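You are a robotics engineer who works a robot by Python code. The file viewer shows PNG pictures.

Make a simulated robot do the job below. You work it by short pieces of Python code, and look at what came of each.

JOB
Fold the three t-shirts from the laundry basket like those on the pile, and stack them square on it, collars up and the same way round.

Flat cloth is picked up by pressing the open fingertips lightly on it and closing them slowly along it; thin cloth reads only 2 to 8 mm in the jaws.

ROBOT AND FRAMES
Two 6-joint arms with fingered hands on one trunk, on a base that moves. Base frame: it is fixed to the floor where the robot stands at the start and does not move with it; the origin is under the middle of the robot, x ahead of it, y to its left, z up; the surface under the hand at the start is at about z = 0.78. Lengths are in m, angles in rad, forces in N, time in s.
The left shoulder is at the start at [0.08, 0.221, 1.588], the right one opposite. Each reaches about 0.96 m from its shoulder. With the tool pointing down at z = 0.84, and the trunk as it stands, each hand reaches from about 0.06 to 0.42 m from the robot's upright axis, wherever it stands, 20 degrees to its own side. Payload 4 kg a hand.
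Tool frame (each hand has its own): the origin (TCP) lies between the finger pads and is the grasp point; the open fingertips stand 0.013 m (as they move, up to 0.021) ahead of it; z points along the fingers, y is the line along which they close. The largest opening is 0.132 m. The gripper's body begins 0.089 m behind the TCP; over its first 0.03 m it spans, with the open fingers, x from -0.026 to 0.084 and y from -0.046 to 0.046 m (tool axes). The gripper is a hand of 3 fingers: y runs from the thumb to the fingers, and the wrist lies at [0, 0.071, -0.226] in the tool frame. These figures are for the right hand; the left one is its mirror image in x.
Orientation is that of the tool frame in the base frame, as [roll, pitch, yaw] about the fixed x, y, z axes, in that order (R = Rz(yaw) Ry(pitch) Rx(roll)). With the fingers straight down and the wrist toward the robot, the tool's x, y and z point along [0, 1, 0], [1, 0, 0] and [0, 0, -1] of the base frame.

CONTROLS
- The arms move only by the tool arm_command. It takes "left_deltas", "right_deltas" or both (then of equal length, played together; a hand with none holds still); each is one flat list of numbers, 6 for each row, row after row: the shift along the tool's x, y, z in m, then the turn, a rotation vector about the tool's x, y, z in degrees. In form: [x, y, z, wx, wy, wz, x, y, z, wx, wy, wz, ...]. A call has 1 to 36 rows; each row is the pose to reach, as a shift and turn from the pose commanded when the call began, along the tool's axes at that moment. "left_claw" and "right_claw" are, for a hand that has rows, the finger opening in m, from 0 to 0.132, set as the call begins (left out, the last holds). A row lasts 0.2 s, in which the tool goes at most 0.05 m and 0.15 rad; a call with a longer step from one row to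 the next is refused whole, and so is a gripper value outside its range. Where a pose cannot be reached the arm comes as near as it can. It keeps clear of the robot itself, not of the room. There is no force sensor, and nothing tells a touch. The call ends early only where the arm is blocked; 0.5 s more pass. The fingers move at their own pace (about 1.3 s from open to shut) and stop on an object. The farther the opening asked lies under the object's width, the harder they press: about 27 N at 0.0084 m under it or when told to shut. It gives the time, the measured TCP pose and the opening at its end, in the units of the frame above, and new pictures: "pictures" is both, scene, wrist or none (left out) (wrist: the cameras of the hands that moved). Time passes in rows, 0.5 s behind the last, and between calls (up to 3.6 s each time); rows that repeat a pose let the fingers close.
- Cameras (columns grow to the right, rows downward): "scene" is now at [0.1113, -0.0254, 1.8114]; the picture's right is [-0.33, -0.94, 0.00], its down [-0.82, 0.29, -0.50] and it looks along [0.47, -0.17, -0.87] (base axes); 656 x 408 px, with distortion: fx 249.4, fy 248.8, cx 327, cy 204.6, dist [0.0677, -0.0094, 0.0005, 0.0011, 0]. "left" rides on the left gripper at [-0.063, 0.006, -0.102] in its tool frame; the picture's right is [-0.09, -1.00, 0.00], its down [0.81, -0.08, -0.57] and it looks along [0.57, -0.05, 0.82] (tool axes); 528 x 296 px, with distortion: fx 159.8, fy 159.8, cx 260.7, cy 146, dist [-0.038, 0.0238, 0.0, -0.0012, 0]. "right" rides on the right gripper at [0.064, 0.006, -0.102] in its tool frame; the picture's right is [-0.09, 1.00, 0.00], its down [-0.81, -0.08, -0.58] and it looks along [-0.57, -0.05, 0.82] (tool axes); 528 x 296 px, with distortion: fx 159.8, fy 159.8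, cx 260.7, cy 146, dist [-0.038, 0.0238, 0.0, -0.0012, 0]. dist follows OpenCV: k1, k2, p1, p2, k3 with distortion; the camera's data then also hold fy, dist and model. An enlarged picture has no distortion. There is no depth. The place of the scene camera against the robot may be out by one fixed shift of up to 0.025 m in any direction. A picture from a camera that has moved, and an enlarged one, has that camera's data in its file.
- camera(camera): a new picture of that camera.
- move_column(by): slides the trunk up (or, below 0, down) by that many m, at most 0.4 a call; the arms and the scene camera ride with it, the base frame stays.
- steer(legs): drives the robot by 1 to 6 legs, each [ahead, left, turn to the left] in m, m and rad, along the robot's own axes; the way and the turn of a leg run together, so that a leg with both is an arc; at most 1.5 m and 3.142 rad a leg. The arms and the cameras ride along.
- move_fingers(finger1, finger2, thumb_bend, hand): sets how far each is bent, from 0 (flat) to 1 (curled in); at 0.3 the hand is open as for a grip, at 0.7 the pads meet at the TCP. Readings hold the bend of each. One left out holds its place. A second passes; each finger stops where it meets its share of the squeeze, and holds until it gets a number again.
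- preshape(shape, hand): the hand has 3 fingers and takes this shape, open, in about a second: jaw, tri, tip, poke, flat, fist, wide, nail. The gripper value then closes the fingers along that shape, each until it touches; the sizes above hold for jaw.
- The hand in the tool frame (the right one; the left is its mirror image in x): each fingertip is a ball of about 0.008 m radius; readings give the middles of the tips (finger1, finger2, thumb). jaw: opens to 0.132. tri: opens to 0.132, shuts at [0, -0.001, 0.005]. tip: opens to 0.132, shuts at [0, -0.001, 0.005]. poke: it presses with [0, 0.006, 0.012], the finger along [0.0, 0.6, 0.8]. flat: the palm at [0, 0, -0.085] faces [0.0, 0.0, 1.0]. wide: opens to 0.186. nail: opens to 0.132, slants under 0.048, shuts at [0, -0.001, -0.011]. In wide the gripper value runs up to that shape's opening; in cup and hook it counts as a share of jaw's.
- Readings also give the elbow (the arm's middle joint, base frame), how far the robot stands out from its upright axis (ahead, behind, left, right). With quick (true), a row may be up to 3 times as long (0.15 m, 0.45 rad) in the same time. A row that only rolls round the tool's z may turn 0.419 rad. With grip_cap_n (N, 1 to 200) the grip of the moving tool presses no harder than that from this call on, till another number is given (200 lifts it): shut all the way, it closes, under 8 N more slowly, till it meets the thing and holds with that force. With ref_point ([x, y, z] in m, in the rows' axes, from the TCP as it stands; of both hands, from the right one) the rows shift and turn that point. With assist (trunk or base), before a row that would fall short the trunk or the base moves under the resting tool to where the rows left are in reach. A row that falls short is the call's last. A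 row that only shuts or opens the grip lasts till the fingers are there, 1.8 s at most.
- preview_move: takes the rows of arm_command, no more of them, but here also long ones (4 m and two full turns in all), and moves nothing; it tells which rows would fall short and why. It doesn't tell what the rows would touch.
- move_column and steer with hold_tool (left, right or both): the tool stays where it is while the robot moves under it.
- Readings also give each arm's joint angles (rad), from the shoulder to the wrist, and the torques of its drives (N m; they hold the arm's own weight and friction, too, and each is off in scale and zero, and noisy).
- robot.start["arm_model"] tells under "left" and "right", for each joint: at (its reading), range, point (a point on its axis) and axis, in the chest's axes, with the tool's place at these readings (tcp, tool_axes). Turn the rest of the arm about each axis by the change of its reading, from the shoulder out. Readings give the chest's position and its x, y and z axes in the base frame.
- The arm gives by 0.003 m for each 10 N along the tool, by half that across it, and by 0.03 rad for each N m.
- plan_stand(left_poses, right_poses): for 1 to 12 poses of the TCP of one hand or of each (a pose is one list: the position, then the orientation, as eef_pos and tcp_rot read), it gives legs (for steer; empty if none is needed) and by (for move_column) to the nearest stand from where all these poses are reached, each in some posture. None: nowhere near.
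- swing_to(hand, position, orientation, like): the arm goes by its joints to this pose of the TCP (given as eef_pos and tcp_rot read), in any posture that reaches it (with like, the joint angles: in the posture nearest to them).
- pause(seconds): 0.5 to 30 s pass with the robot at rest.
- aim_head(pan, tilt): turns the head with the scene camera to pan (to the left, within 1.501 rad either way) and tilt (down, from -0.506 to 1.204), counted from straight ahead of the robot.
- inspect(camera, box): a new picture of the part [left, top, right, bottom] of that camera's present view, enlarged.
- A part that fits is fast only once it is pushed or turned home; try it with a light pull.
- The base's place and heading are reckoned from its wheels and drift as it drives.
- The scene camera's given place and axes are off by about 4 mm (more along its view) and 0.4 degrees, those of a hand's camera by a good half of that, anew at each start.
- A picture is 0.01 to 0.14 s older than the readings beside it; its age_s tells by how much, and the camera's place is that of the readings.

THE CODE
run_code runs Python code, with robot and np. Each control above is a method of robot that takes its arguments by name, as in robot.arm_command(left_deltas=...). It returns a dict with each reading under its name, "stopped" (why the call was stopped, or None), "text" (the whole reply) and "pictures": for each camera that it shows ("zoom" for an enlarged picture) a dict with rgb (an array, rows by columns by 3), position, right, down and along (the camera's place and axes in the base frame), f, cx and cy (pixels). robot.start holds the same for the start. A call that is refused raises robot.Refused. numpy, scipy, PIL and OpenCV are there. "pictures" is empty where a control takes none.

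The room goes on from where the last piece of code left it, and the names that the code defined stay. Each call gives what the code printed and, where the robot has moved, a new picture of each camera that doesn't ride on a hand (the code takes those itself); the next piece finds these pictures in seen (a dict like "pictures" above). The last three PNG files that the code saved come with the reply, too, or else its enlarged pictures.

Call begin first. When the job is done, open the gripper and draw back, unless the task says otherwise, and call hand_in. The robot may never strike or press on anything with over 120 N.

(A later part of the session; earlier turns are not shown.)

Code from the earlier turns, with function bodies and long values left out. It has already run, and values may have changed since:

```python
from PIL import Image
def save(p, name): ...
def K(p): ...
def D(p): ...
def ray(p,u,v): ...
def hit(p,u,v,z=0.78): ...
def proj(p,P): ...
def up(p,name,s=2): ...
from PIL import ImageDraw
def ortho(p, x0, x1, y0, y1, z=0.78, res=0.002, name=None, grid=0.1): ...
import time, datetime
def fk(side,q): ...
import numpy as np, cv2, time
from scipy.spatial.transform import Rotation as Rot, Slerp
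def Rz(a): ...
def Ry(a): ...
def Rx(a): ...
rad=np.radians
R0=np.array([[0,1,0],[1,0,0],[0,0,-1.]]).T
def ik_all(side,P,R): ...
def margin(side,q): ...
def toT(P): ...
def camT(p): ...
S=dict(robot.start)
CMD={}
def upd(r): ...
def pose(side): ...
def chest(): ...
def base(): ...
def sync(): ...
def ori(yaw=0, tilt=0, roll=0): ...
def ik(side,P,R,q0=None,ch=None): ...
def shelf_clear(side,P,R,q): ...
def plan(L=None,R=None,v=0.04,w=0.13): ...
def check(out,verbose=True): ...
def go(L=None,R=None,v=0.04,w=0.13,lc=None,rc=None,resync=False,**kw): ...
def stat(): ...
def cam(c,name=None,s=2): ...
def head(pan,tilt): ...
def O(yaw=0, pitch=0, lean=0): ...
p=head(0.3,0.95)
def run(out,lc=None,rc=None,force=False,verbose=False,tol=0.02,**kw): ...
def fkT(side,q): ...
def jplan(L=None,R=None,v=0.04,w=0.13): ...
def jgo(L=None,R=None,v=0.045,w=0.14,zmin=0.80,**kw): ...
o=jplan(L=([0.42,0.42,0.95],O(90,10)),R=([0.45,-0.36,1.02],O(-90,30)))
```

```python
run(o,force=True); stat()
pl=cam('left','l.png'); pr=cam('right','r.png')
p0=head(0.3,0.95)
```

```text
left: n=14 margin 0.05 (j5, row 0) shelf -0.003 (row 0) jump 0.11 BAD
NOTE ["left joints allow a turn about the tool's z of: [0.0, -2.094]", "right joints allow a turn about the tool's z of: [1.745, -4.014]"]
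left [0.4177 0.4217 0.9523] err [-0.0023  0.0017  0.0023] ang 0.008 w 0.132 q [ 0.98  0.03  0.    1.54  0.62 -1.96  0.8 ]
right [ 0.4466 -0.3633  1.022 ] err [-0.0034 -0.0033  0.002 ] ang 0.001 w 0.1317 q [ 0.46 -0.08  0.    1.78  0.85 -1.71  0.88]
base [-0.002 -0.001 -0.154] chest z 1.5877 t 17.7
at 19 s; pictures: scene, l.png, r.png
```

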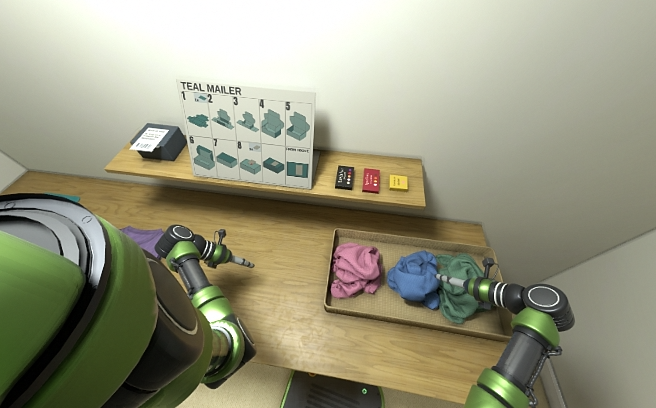

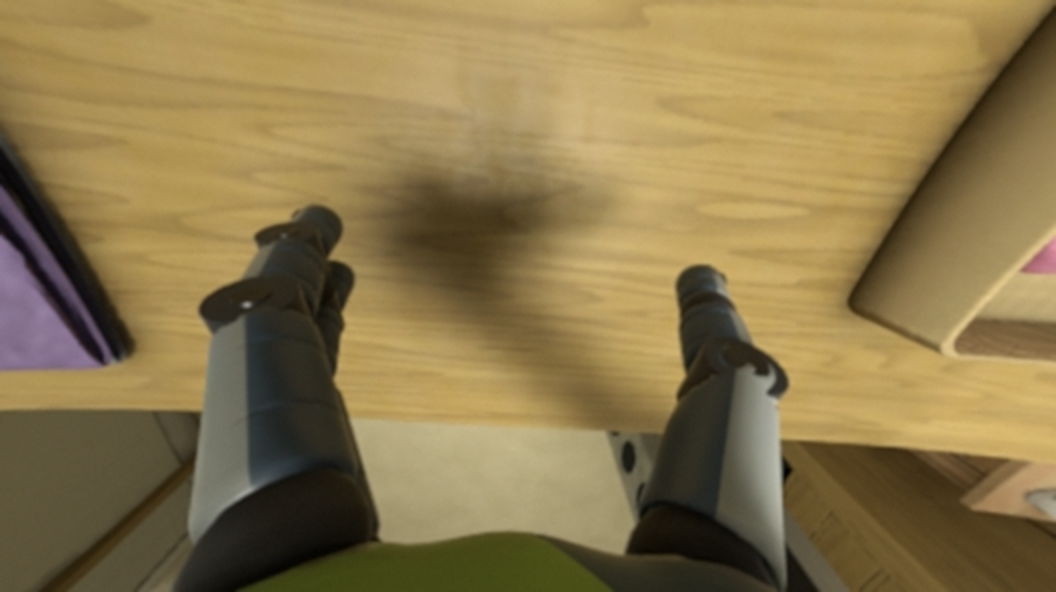

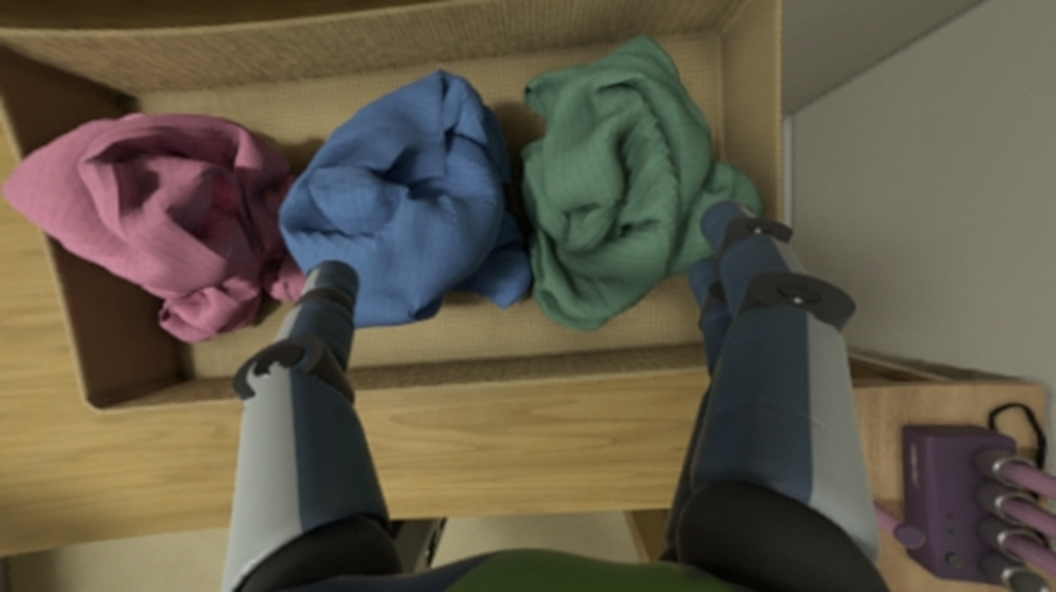

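```python
import io,contextlib
_old=None
def quietnote(lines): return [l for l in lines if 'joints allow a turn' not in l]
Rl=O(90,0,-75)
print(Rl.round(2))
o=jplan(L=([0.45,0.18,1.12],Rl)); check(o)
run(o); stat()
pl=cam('left','l.png')
```

```text
[[-1.    0.    0.  ]
 [ 0.    0.26 -0.97]
 [-0.   -0.97 -0.26]]
Traceback (most recent call last):
  File "code11", line 7, in <module>
    o=jplan(L=([0.45,0.18,1.12],Rl)); check(o)
  File "code9", line 30, in jplan
    if not sols: raise RuntimeError('no ik '+s+str([(q.round(2),margin(s,q)) for q in ik_all(s,C.T@(np.array(t[0])-c0),C.T@t[1])[:2]]))
                 ^^^^^^^^^^^^^^^^^^^^^^^^^^^^^^^^^^^^^^^^^^^^^^^^^^^^^^^^^^^^^^^^^^^^^^^^^^^^^^^^^^^^^^^^^^^^^^^^^^^^^^^^^^^^^^^^^^^^^^
RuntimeError: no ik left[(array([ 0.71,  0.09,  0.  ,  1.27, -1.18,  2.16, -1.54]), (np.float64(-0.15303573324572461), 5)), (array([ 0.71,  0.09,  0.  ,  1.27,  1.96, -2.16,  1.6 ]), (np.float64(-0.15303573324572461), 5))]
at 19 s; pictures: none, as the robot has not moved
```

```python
best=[]
rng=np.random.default_rng(0)
for i in range(6000):
    yaw=rng.uniform(60,160); pit=rng.uniform(-40,20); le=rng.uniform(-70,30)
    P=np.array([rng.uniform(0.35,0.5),rng.uniform(0.1,0.45),rng.uniform(0.95,1.15)]); R=O(yaw,pit,le)
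    sols=[q for q in ik_all('left',chest()[1].T@(P-chest()[0]),chest()[1].T@R) if margin('left',q)[0]>0.08 and q[5]<0]
    if not sols or shelf_clear('left',P,R,sols[0])<0.03: continue
    cp=P+R@[-0.063,0.006,-0.102]; al=R@[0.57,-0.05,0.82]; d=np.array([0.05,0,1.1])-cp; d/=np.linalg.norm(d)
    best.append((al@d,P.round(2),round(yaw),round(pit),round(le)))
best.sort(key=lambda t:-t[0]); print(best[:5])
_,P,yaw,pit,le=best[0]
o=jplan(L=(P,O(yaw,pit,le))); check(o); print(np.array([P for P,_ in o['left']]).round(2).tolist())
```

```text
[(np.float64(0.9685788509631305), array([0.44, 0.23, 0.98]), 156, -37, -64), (np.float64(0.9605609173676574), array([0.36, 0.11, 0.96]), 140, -36, -64), (np.float64(0.9602049514090386), array([0.45, 0.36, 0.96]), 151, -31, -44), (np.float64(0.9568813467633471), array([0.42, 0.14, 1.09]), 140, -35, -41), (np.float64(0.9559731302711212), array([0.42, 0.18, 1.02]), 152, -34, -62)]
  left: n=14 margin 0.07 (j5, row 0) shelf 0.046 (row 13) jump 0.09 
[[0.43, 0.41, 0.94], [0.43, 0.4, 0.93], [0.43, 0.38, 0.92], [0.43, 0.37, 0.92], [0.43, 0.36, 0.92], [0.44, 0.34, 0.92], [0.44, 0.33, 0.92], [0.44, 0.32, 0.92], [0.44, 0.3, 0.93], [0.44, 0.29, 0.93], [0.44, 0.27, 0.94], [0.44, 0.26, 0.95], [0.44, 0.24, 0.97], [0.44, 0.23, 0.98]]
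at 19 s; pictures: none, as the robot has not moved
```

```python
import builtins
def print(*a,**k):
    if a and isinstance(a[0],str) and a[0]=='NOTE':
        ex=quietnote(a[1])
        if ex: builtins.print('NOTE',ex)
        return
    builtins.print(*a,**k)
jgo(L=([0.45,0.33,1.0],O(151,-31,-40))); stat()
pl=cam('left','l.png')
print(pl['position'],pl['right'],pl['down'],pl['along'])
```

```text
left [0.447  0.3297 1.0045] err [-0.003  -0.0003  0.0045] ang 0.01 w 0.132 q [ 0.79  0.35  0.    1.06  0.9  -1.93  2.21]
right [ 0.4461 -0.3631  1.0217] err [-0.0039 -0.0031  0.0017] ang 0.001 w 0.1317 q [ 0.46 -0.08  0.    1.78  0.85 -1.72  0.88]
base [-0.002 -0.001 -0.154] chest z 1.5888 t 21.5
[0.52205203 0.42230464 1.0224    ] [ 0.78171806 -0.61563886 -0.0998    ] [ 0.01553716 -0.14083482  0.9899    ] [-0.62345622 -0.77534712 -0.1005    ]
at 21 s; pictures: scene, l.png
```

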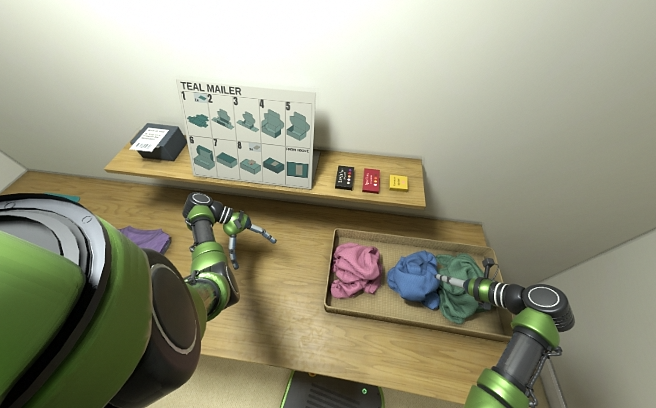

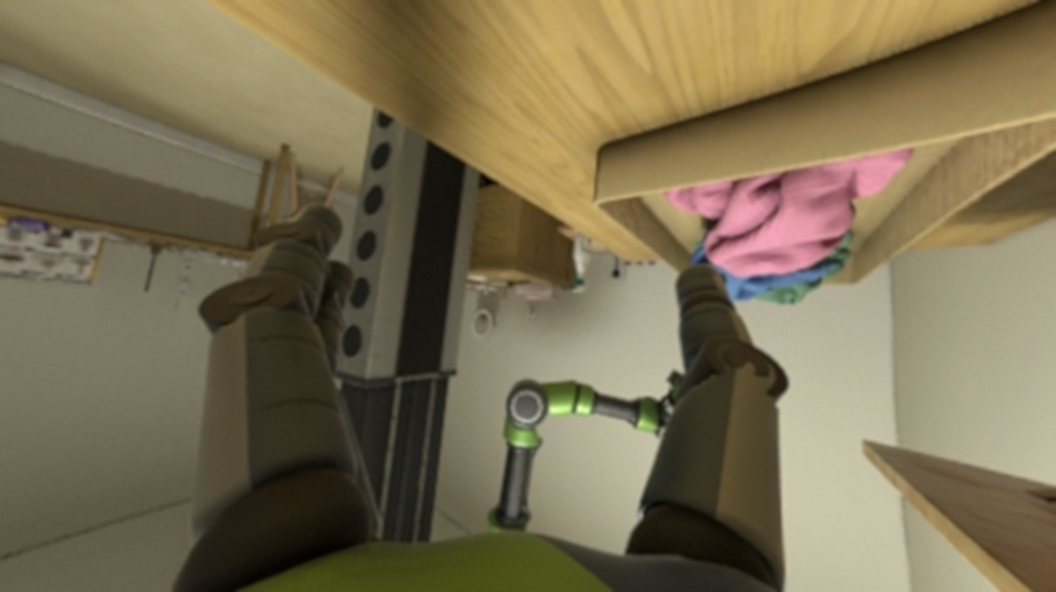

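```python
def tri(*obs):
    A=np.zeros((3,3)); b=np.zeros(3)
    for p,u,v in obs:
        d=ray(p,u,v); M=np.eye(3)-np.outer(d,d); A+=M; b+=M@p['position']
    X=np.linalg.solve(A,b)
    return X.round(4),[round(float(np.linalg.norm(np.cross(X-p['position'],ray(p,u,v)))),4) for p,u,v in obs]
def zoom(c,box,name='z.png'):
    r=robot.inspect(camera=c,box=[int(b) for b in box]); p=camT(r['pictures']['zoom']); save(p,name); return p
print('shelf corner',tri((pl,432.5,221),(p0,425.5,205)))
print('basket near-left rim',tri((pl,298,101),(p0,324,310),(pr,46,205)))
ortho(p0,0.0,0.95,-0.8,1.5,name='o.png')
for uv in [(200,355),(460,405),(300,371),(250,201),(480,223),(30,171),(425,206),(105,168)]: print(uv,hit(p0,*uv).round(3))
```

```text
shelf corner (array([ 0.6329, -0.2411,  1.1423]), [0.01, 0.01])
basket near-left rim (array([0.3406, 0.0582, 0.8584]), [0.0034, 0.008, 0.0086])
(200, 355) [0.15  0.462 0.78 ]
(460, 405) [ 0.148 -0.409  0.78 ]
(300, 371) [0.152 0.107 0.78 ]
(250, 201) [0.819 0.515 0.78 ]
(480, 223) [ 0.856 -0.616  0.78 ]
(30, 171) [0.84  1.704 0.78 ]
(425, 206) [ 0.92  -0.372  0.78 ]
(105, 168) [0.92  1.357 0.78 ]
at 21 s; pictures: o.png
```

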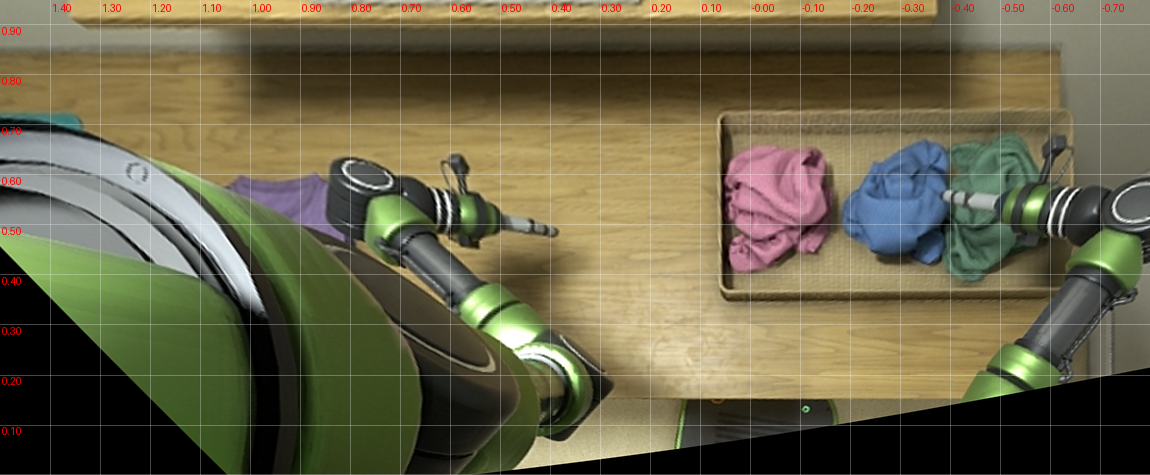

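```python
SHELF=dict(u=0.63,z0=1.115,z1=1.50,v0=-0.245,v1=0.95,wall=0.845)
def drive(u=None,v=None,h=0.0,**kw):
    b=base(); d=np.array([0 if u is None else u-b[0],0 if v is None else v-b[1],0])
    legs=[]
    if abs(h-b[2])>0.01: legs.append([0,0,float(h-b[2])]); hh=h
    else: hh=b[2]
    l=Rz(-hh)@d
    if np.linalg.norm(l)>0.002: legs.append([float(l[0]),float(l[1]),0.0])
    if not legs: return
    r=upd(robot.steer(legs=legs,**kw)); sync()
    if r['stopped']: print('STEER STOPPED',r['stopped'])
    return r
def column(z,**kw):
    by=z-S['chest position'][2]
    if abs(by)<0.003: return
    r=upd(robot.move_column(by=float(by),**kw)); sync()
    if r['stopped']: print('COLUMN STOPPED',r['stopped'])
jgo(L=([0.36,0.45,1.02],O(100,30)),R=([0.33,-0.45,1.02],O(-110,30)))
r=drive(0.0,0.80); stat()
p=head(0.0,1.1); up(p,'s.png')
ortho(p,0.1,0.9,0.4,1.4,z=0.80,res=0.001,name='o.png')
```

```text
Traceback (most recent call last):
  File "code15", line 19, in <module>
    jgo(L=([0.36,0.45,1.02],O(100,30)),R=([0.33,-0.45,1.02],O(-110,30)))
    ~~~^^^^^^^^^^^^^^^^^^^^^^^^^^^^^^^^^^^^^^^^^^^^^^^^^^^^^^^^^^^^^^^^^
  File "code9", line 45, in jgo
    o=jplan(L,R,v,w)
  File "code9", line 30, in jplan
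    if not sols: raise RuntimeError('no ik '+s+str([(q.round(2),margin(s,q)) for q in ik_all(s,C.T@(np.array(t[0])-c0),C.T@t[1])[:2]]))
                 ^^^^^^^^^^^^^^^^^^^^^^^^^^^^^^^^^^^^^^^^^^^^^^^^^^^^^^^^^^^^^^^^^^^^^^^^^^^^^^^^^^^^^^^^^^^^^^^^^^^^^^^^^^^^^^^^^^^^^^
RuntimeError: no ik left[(array([ 1.34, -0.12,  0.  ,  1.79, -2.26,  2.06, -2.5 ]), (np.float64(-0.05089335782059967), 5)), (array([ 1.34, -0.12,  0.  ,  1.79,  0.88, -2.06,  0.64]), (np.float64(-0.05089335782059967), 5))]
at 21 s; pictures: none, as the robot has not moved
```

```python
QP=np.array([0.8,-0.25,0,1.8,0.6,-1.4,0.7])
for s in('left','right'):
    P,R=fkT(s,QP); print(s,P.round(3),R[:,2].round(2))
jgo(L=fkT('left',QP),R=fkT('right',QP))
r=drive(0.0,0.80); stat()
p=head(0.0,1.1); up(p,'s.png')
ortho(p,0.1,0.9,0.4,1.4,z=0.80,res=0.001,name='o.png')
```

```text
left [0.461 0.385 0.969] [ 0.5   0.33 -0.8 ]
right [ 0.322 -0.508  0.969] [ 0.38 -0.47 -0.8 ]
left [0.3785 1.2536 0.9705] err [0. 0. 0.] ang 0.0 w 0.132 q [ 0.81 -0.26  0.    1.82  0.61 -1.41  0.7 ]
right [0.4002 0.3488 0.9685] err [0. 0. 0.] ang 0.0 w 0.1317 q [ 0.83 -0.25  0.    1.81  0.61 -1.42  0.68]
base [-0.005  0.794  0.024] chest z 1.5877 t 31.1
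at 32 s; pictures: scene, s.png, o.png
```

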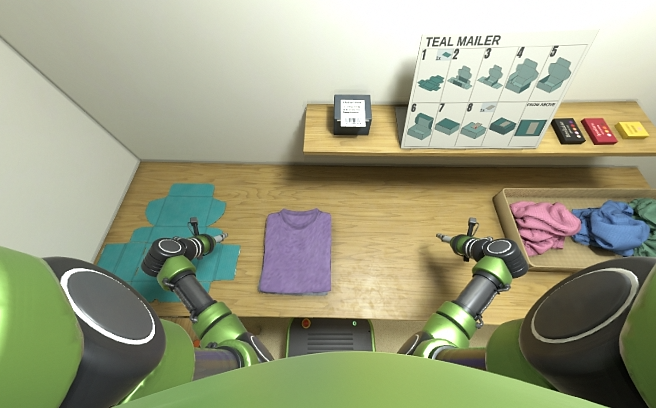

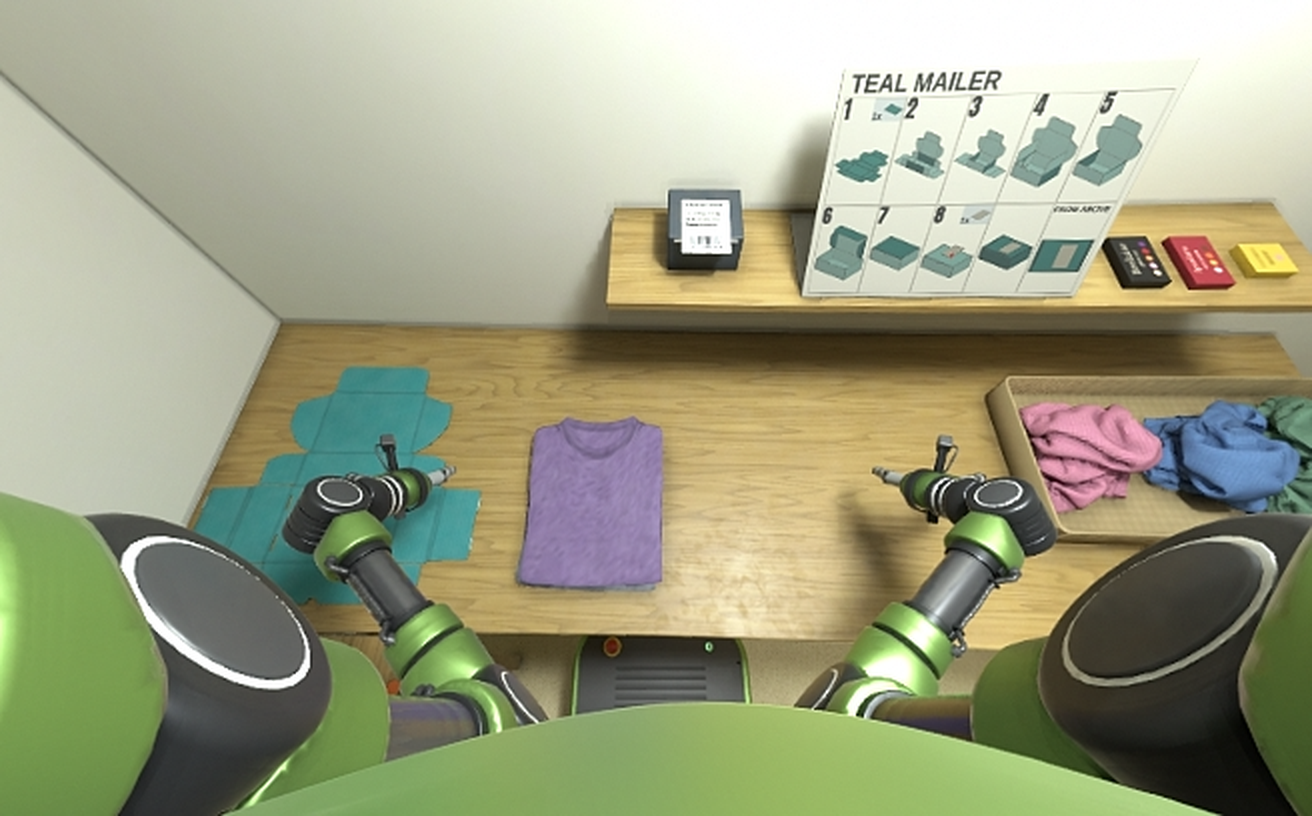

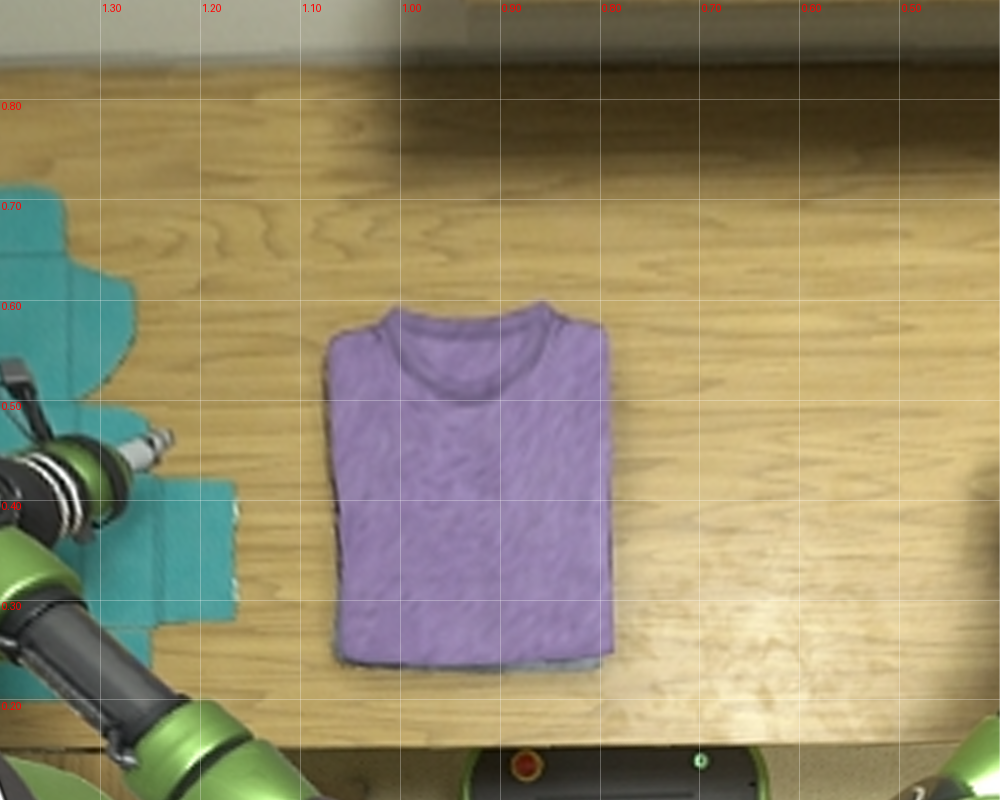

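```python
pz=zoom('scene',[240,195,350,305],'z.png'); print(pz['rgb'].shape,pz['f'])
pileTop=pz
column(1.45)
jgo(R=([0.42,0.66,0.86],O(-100,10,0)))
stat()
pr=cam('right','r.png')
```

```text
(412, 656, 3) 941.6
left [0.3792 1.2546 0.8341] err [ 0.0005  0.0008 -0.0008] ang 0.0 w 0.132 q [ 0.81 -0.26  0.    1.82  0.61 -1.41  0.7 ]
right [0.4202 0.6643 0.8589] err [ 0.0002  0.0043 -0.0011] ang 0.003 w 0.1317 q [-0.04 -0.25  0.    1.94  0.68 -1.37  1.72]
base [-0.005  0.794  0.024] chest z 1.4503 t 36.8
at 37 s; pictures: scene, z.png, r.png
```

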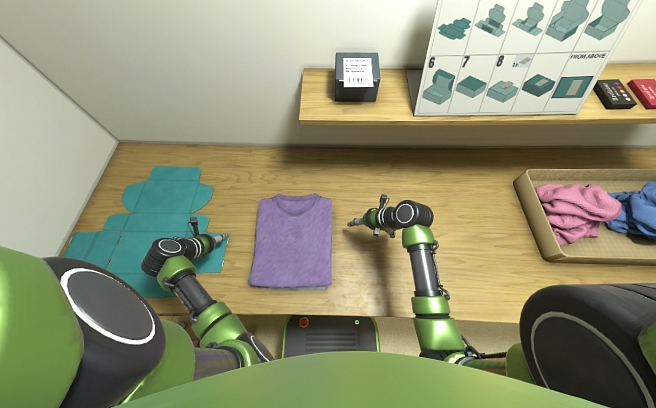

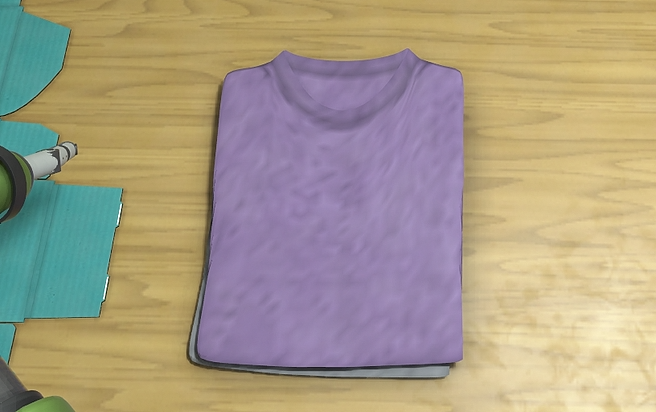

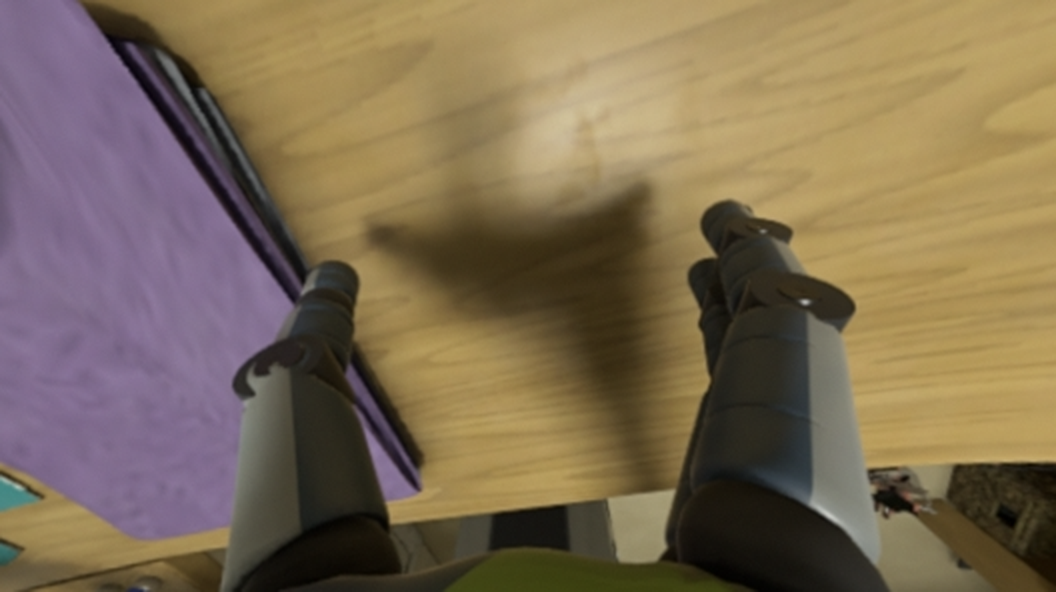

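```python
def qok(s,P,R,cz=None):
    c0,C=chest()
    if cz is not None: c0=c0.copy(); c0[2]=cz
    sols=[q for q in ik_all(s,C.T@(np.array(P)-c0),C.T@R) if q[5]<0 and margin(s,q)[0]>-0.5]
    if not sols: return None
    q=max(sols,key=lambda q:margin(s,q)[0]); return round(margin(s,q)[0],2),margin(s,q)[1],round(shelf_clear(s,np.array(P),R,q),3)
QP=np.array([0.8,-0.1,0,2.0,0.6,-1.4,0.7])
print(fkT('left',QP)[0])
for t in [([0.58,0.68,0.84],O(-140,0,25)),([0.56,0.68,0.84],O(-140,-10,35)),([0.45,0.68,0.83],O(-150,0,40))]: print(qok('right',*t))
jgo(L=fkT('left',QP),R=([0.57,0.68,0.84],O(-140,0,25)))
stat()
pr=cam('right','r.png')
pz=zoom('right',[0,0,330,200])
```

```text
[0.45533693 1.33855689 0.9936838 ]
(np.float64(0.82), 6, np.float64(0.08))
(np.float64(0.76), 5, np.float64(0.082))
(np.float64(0.78), 6, np.float64(0.209))
left [0.4528 1.3373 0.992 ] err [-0.0025 -0.0013 -0.0017] ang 0.003 w 0.132 q [ 0.81 -0.12  0.    2.01  0.61 -1.4   0.69]
right [0.5718 0.6837 0.8393] err [ 0.0018  0.0037 -0.0007] ang 0.003 w 0.1317 q [ 0.09  0.16  0.    1.34  0.98 -1.07  2.2 ]
base [-0.005  0.794  0.024] chest z 1.4486 t 38.9
at 39 s; pictures: scene, r.png, z.png
```

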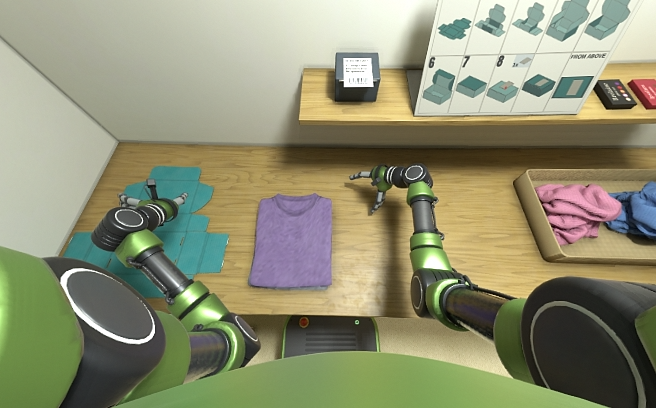

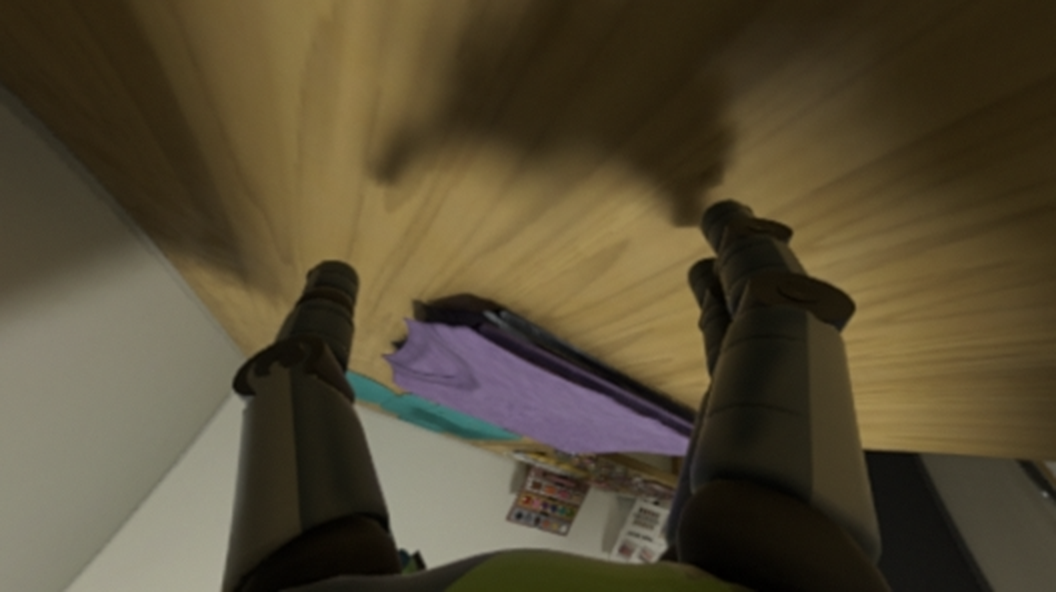

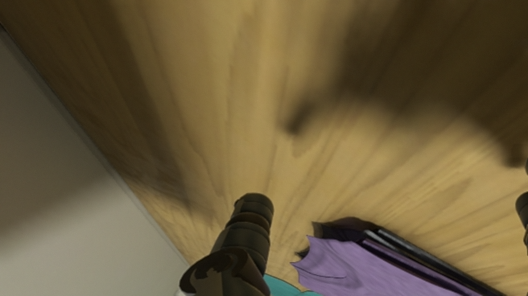

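```python
def upz(p,name,s=2,rot=False,gain=1.0):
    im=Image.fromarray(np.clip(255*(p['rgb']/255.)**(1/gain),0,255).astype(np.uint8)); im=im.resize((im.width*s,im.height*s),Image.LANCZOS)
    if rot: im=im.rotate(180)
    im.save(name)
pz=zoom('right',[185,135,285,195]); upz(pz,'z.png',2,True,1.6)
pz2=zoom('right',[260,155,360,235]); upz(pz2,'z2.png',2,True,1.6)
pz3=zoom('scene',[240,250,340,300]); upz(pz3,'z3.png',2,False,1.2)
```

```text
at 39 s; pictures: z2.png, z.png, z3.png
```

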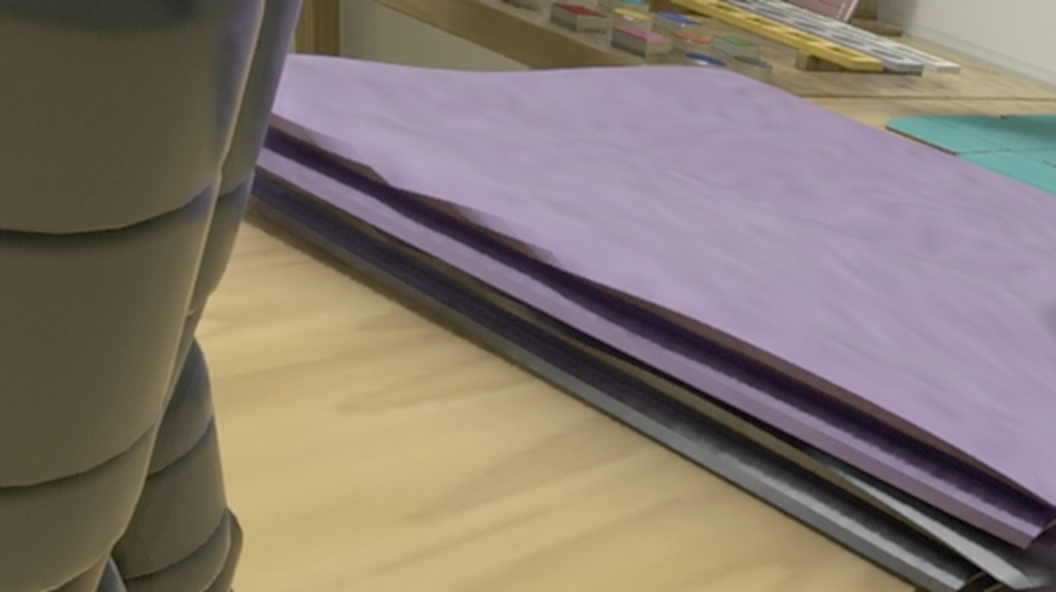

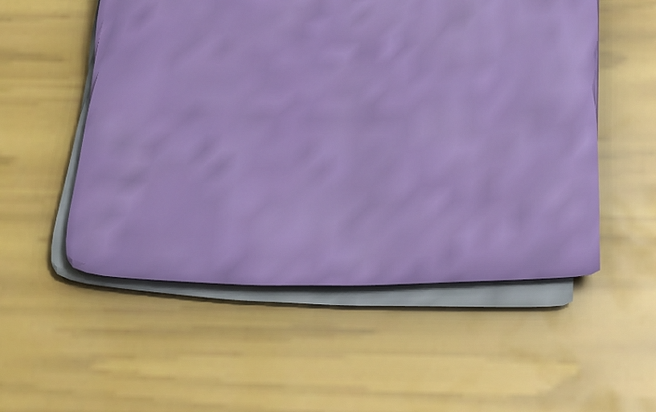

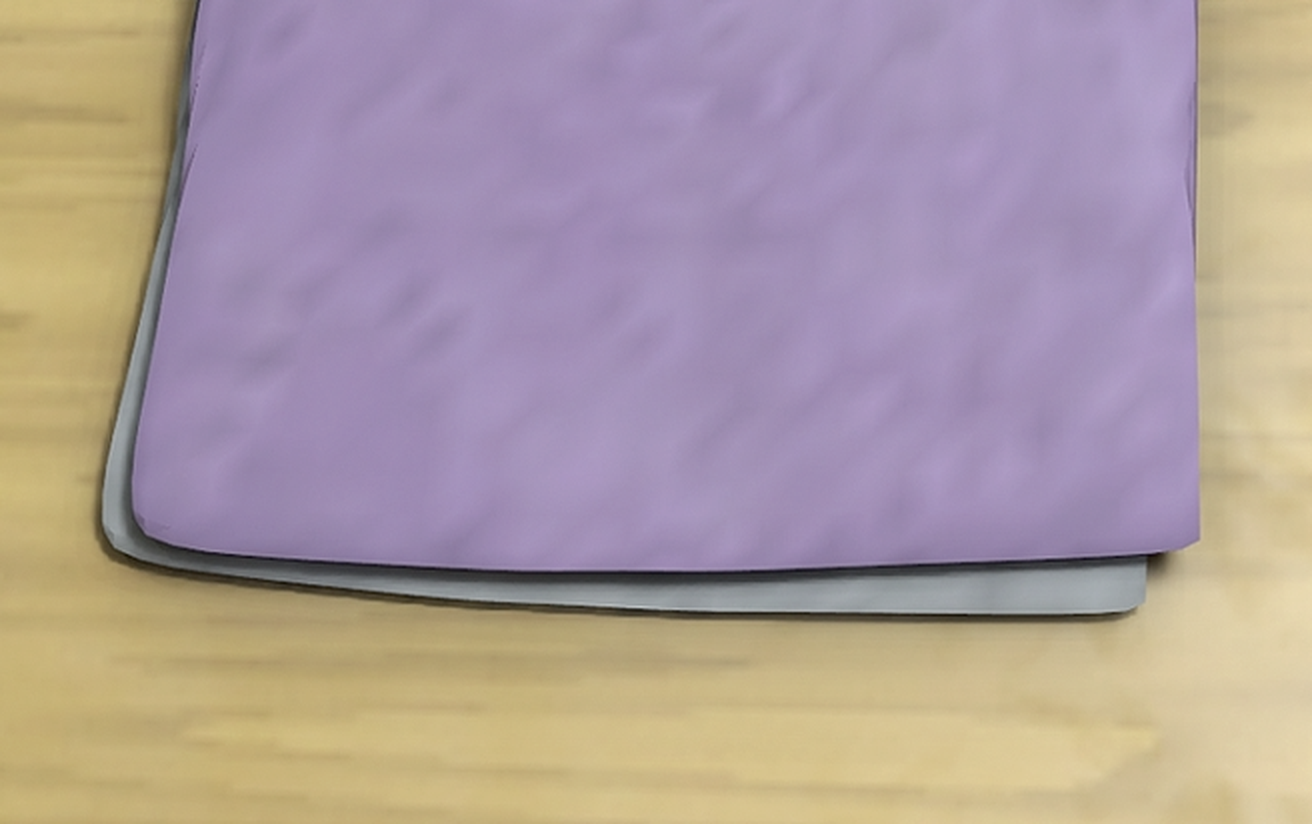

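```python
print(tri((pr,405/2,320/2),(pileTop,409,49)), tri((pr,385/2,355/2),(pileTop,285,50)))
for z in(0.81,):
    for nm,uv in dict(FL=(226,73),FR=(462,70),NL=(198,358),NR=(462,361),cL=(285,50),cR=(409,49),neck=(346,110),gNL=(188,362),gNR=(449,377)).items(): print(nm,hit(pileTop,*uv,z).round(3))
jgo(R=fkT('right',QP))
drive(0.0,0.22); stat()
p=head(0,1.1)
pz=zoom('scene',[340,160,460,250]); upz(pz,'z.png')
```

```text
(array([0.5928, 0.8543, 0.8088]), [0.0009, 0.0009]) (array([0.5872, 1.001 , 0.8043]), [0.0033, 0.0033])
FL [0.556 1.066 0.81 ]
FR [0.568 0.791 0.81 ]
NL [0.239 1.052 0.81 ]
NR [0.243 0.785 0.81 ]
cL [0.588 1.001 0.81 ]
cR [0.593 0.854 0.81 ]
neck [0.514 0.923 0.81 ]
gNL [0.235 1.062 0.81 ]
gNR [0.227 0.798 0.81 ]
left [0.4678 0.7675 0.9908] err [0. 0. 0.] ang 0.0 w 0.132 q [ 0.81 -0.12  0.    2.01  0.61 -1.4   0.69]
right [ 0.493  -0.2971  0.9905] err [0. 0. 0.] ang 0.0 w 0.1317 q [ 0.8 -0.1  0.   2.   0.6 -1.4  0.7]
base [0.007 0.226 0.016] chest z 1.4505 t 46.2
at 47 s; pictures: scene, z.png
```

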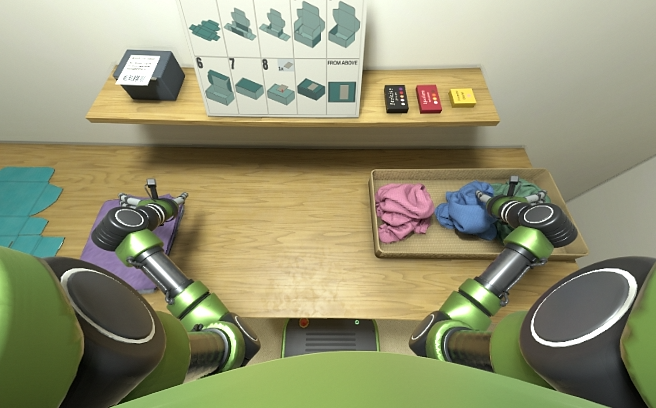

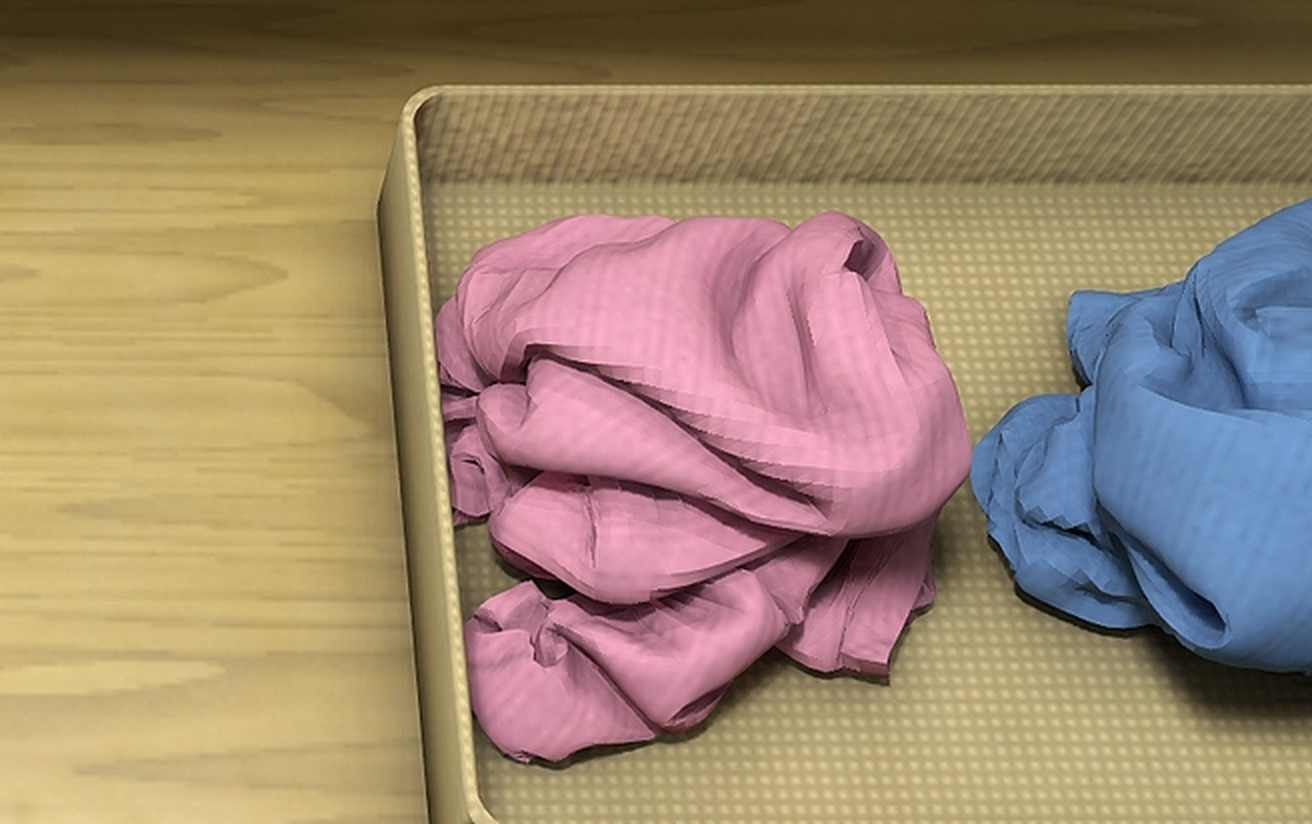

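```python
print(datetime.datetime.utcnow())
def claw(l=None,r=None,n=1,**kw):
    out={}
    if l is not None: out['left']=[CMD['left']]*n
    if r is not None: out['right']=[CMD['right']]*n
    return run(out,lc=l,rc=r,force=True,**kw)
cal=[]
for w in (0.11,0.09,0.07,0.05,0.04,0.03,0.02,0.01,0.0):
    t=S['time_s']; claw(w,w)
    print(w,S['right_width'],S['left_width'],S['right_fingertips'],S['right_bend'],round(S['time_s']-t,1))
    cal.append((S['right_width'],np.array(S['right_fingertips'])[:,2].mean()+0.008))
pr=cam('right','r.png')
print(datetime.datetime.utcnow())
```

```text
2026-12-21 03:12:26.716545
0.11 0.11 0.1086 [[0.0121, 0.0617, 0.0046], [-0.0124, 0.0612, 0.0061], [0.0001, -0.0646, 0.0044]] [0.37, 0.37, 0.37] 1.7
0.09 0.092 0.0902 [[0.0126, 0.0527, 0.0055], [-0.0125, 0.0531, 0.0066], [0.0, -0.0528, 0.0047]] [0.43, 0.43, 0.42] 1.3
0.07 0.0686 0.07 [[0.0127, 0.0421, 0.0051], [-0.0122, 0.0433, 0.005], [-0.0002, -0.0447, 0.0028]] [0.49, 0.49, 0.48] 1.6
0.05 0.0494 0.0496 [[0.0123, 0.0321, 0.0048], [-0.0119, 0.0316, 0.0047], [-0.0005, -0.0342, 0.0034]] [0.55, 0.55, 0.55] 1.5
0.04 0.0389 0.0392 [[0.0122, 0.0271, 0.0056], [-0.0118, 0.0267, 0.0055], [-0.0002, -0.0291, 0.0037]] [0.58, 0.58, 0.58] 1.1
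0.03 0.0294 0.0302 [[0.0124, 0.0231, 0.0055], [-0.0123, 0.0234, 0.0049], [0.0006, -0.024, 0.0041]] [0.61, 0.61, 0.61] 1.4
0.02 0.0201 0.0196 [[0.012, 0.0173, 0.0055], [-0.0118, 0.0171, 0.0046], [-0.0001, -0.018, 0.004]] [0.65, 0.65, 0.64] 1.2
0.01 0.0098 0.0099 [[0.0112, 0.0128, 0.0057], [-0.0123, 0.0135, 0.0053], [-0.0005, -0.0145, 0.0041]] [0.67, 0.67, 0.67] 1.5
0.0 0.0002 0.0 [[0.0113, 0.0015, 0.0045], [-0.0124, 0.0015, 0.0036], [-0.0003, -0.0025, 0.0007]] [0.73, 0.73, 0.74] 1.0
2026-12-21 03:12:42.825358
at 60 s; pictures: scene, r.png
```

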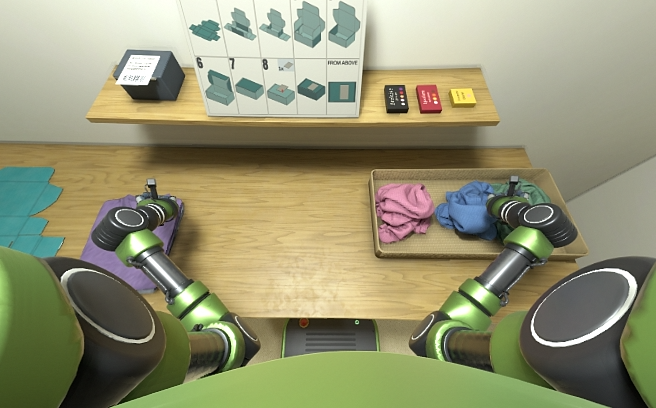

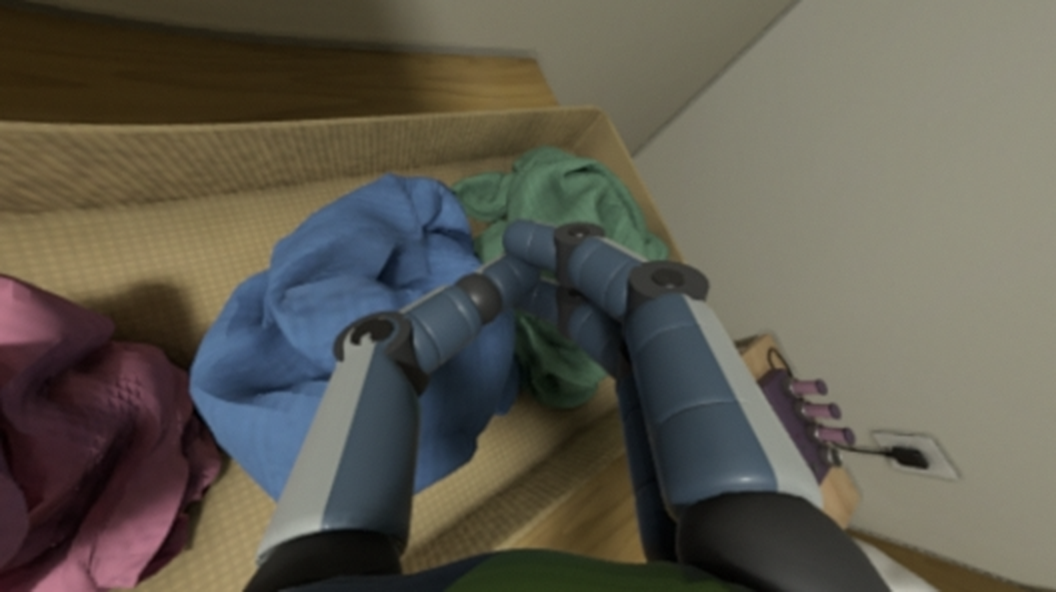

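```python
sync()
print(qok('right',[0.42,0.20,0.83],O(-100)),qok('left',[0.42,0.45,0.83],O(100)))
jgo(L=([0.44,0.52,0.92],O(100,10)),R=([0.42,0.10,0.98],O(-100,25)),lc=0.05,rc=0.05)
go(L=([0.44,0.50,0.81],O(100)),R=([0.42,0.20,0.90],O(-100,5)))
go(R=([0.42,0.20,0.81],O(-100)))
stat()
for z in (0.802,0.798,0.795,0.792,0.789):
    go(L=([0.44,0.50,z],None),R=([0.42,0.20,z],None))
    print(z,[ (round(pose(s)[0][2],4), S[s+'_joint torques'][1],S[s+'_joint torques'][3], round(np.mean(np.array(S[s+'_fingertips'])[:,2]),4),S[s+'_width']) for s in('left','right')])
go(L=([0.44,0.50,0.83],None),R=([0.42,0.20,0.83],None))
```

```text
(np.float64(0.73), 5, np.float64(0.172)) (np.float64(0.37), 5, np.float64(0.172))
left [0.4428 0.5021 0.8087] err [ 0.0028  0.0021 -0.0013] ang 0.003 w 0.0499 q [ 0.32 -0.03  0.    1.6   0.69 -1.67  1.44]
right [0.417  0.1988 0.8111] err [-0.003  -0.0012  0.0011] ang 0.002 w 0.0503 q [-0.36 -0.12  0.    1.69  0.62 -1.23  2.01]
base [0.007 0.226 0.016] chest z 1.4515 t 65.1
0.802 [(np.float64(0.8008), 8.23, 7.07, np.float64(0.0046), 0.0499), (np.float64(0.8031), 7.51, 8.58, np.float64(0.0045), 0.0503)]
0.798 [(np.float64(0.7988), 8.14, 7.49, np.float64(0.0046), 0.0499), (np.float64(0.7986), 7.97, 8.49, np.float64(0.0045), 0.0503)]
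0.795 [(np.float64(0.793), 9.13, 7.1, np.float64(0.0046), 0.0499), (np.float64(0.797), 7.32, 8.42, np.float64(0.0045), 0.0503)]
0.792 [(np.float64(0.7928), 7.17, 5.3, np.float64(0.0046), 0.0503), (np.float64(0.7937), 7.24, 7.25, np.float64(0.0045), 0.0503)]
0.789 [(np.float64(0.7927), 3.89, 3.42, np.float64(0.0046), 0.0504), (np.float64(0.7934), 5.87, 5.21, np.float64(0.0045), 0.0507)]
at 70 s; pictures: scene
```

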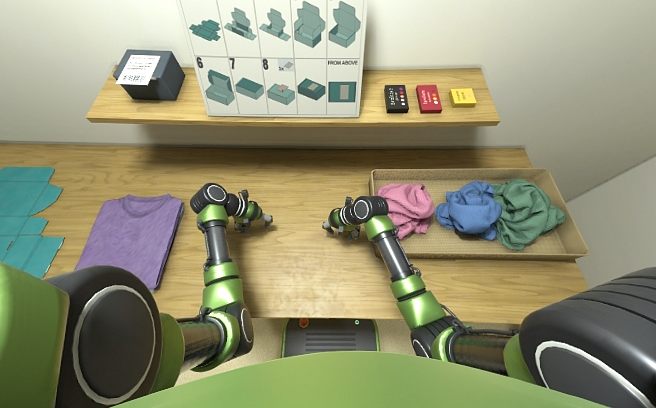

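```python
def tips(s):
    P,R=pose(s); return np.array(S[s+'_fingertips'])@R.T+P
def mark(p,pts,name,s=2,gain=1.0):
    im=Image.fromarray(np.clip(255*(p['rgb']/255.)**(1/gain),0,255).astype(np.uint8)); im=im.resize((im.width*s,im.height*s),Image.LANCZOS); d=ImageDraw.Draw(im)
    for i,(u,v) in enumerate(proj(p,pts)):
        u=(u+0.5)*s-0.5; v=(v+0.5)*s-0.5; d.ellipse([u-3,v-3,u+3,v+3],outline=(255,0,0)); d.text((u+5,v-5),str(i),fill=(255,0,0))
    im.save(name)
go(L=([0.44,0.40,0.83],O(100,20,-10)),R=([0.44,0.20,0.83],O(-100,20,10)),lc=0.1,rc=0.1)
pz=zoom('scene',[240,190,380,270]); mark(pz,np.vstack([tips('left'),tips('right')]),'z.png')
print(proj(pz,np.vstack([tips('left'),tips('right')]))*2, pz['f'])
pr=cam('right'); mark(pr,np.vstack([tips('left'),tips('right')]),'r.png')
pl=cam('left'); mark(pl,np.vstack([tips('left'),tips('right')]),'l.png')
```

```text
[[ 237.64747989  407.27476979]
 [ 246.83545456  467.89415423]
 [ 528.09568418  369.7220376 ]
 [1049.74319709  417.61182704]
 [1035.60947883  480.53853034]
 [ 753.00580922  372.30945994]] 1176.0
at 71 s; pictures: scene, z.png, r.png, l.png
```

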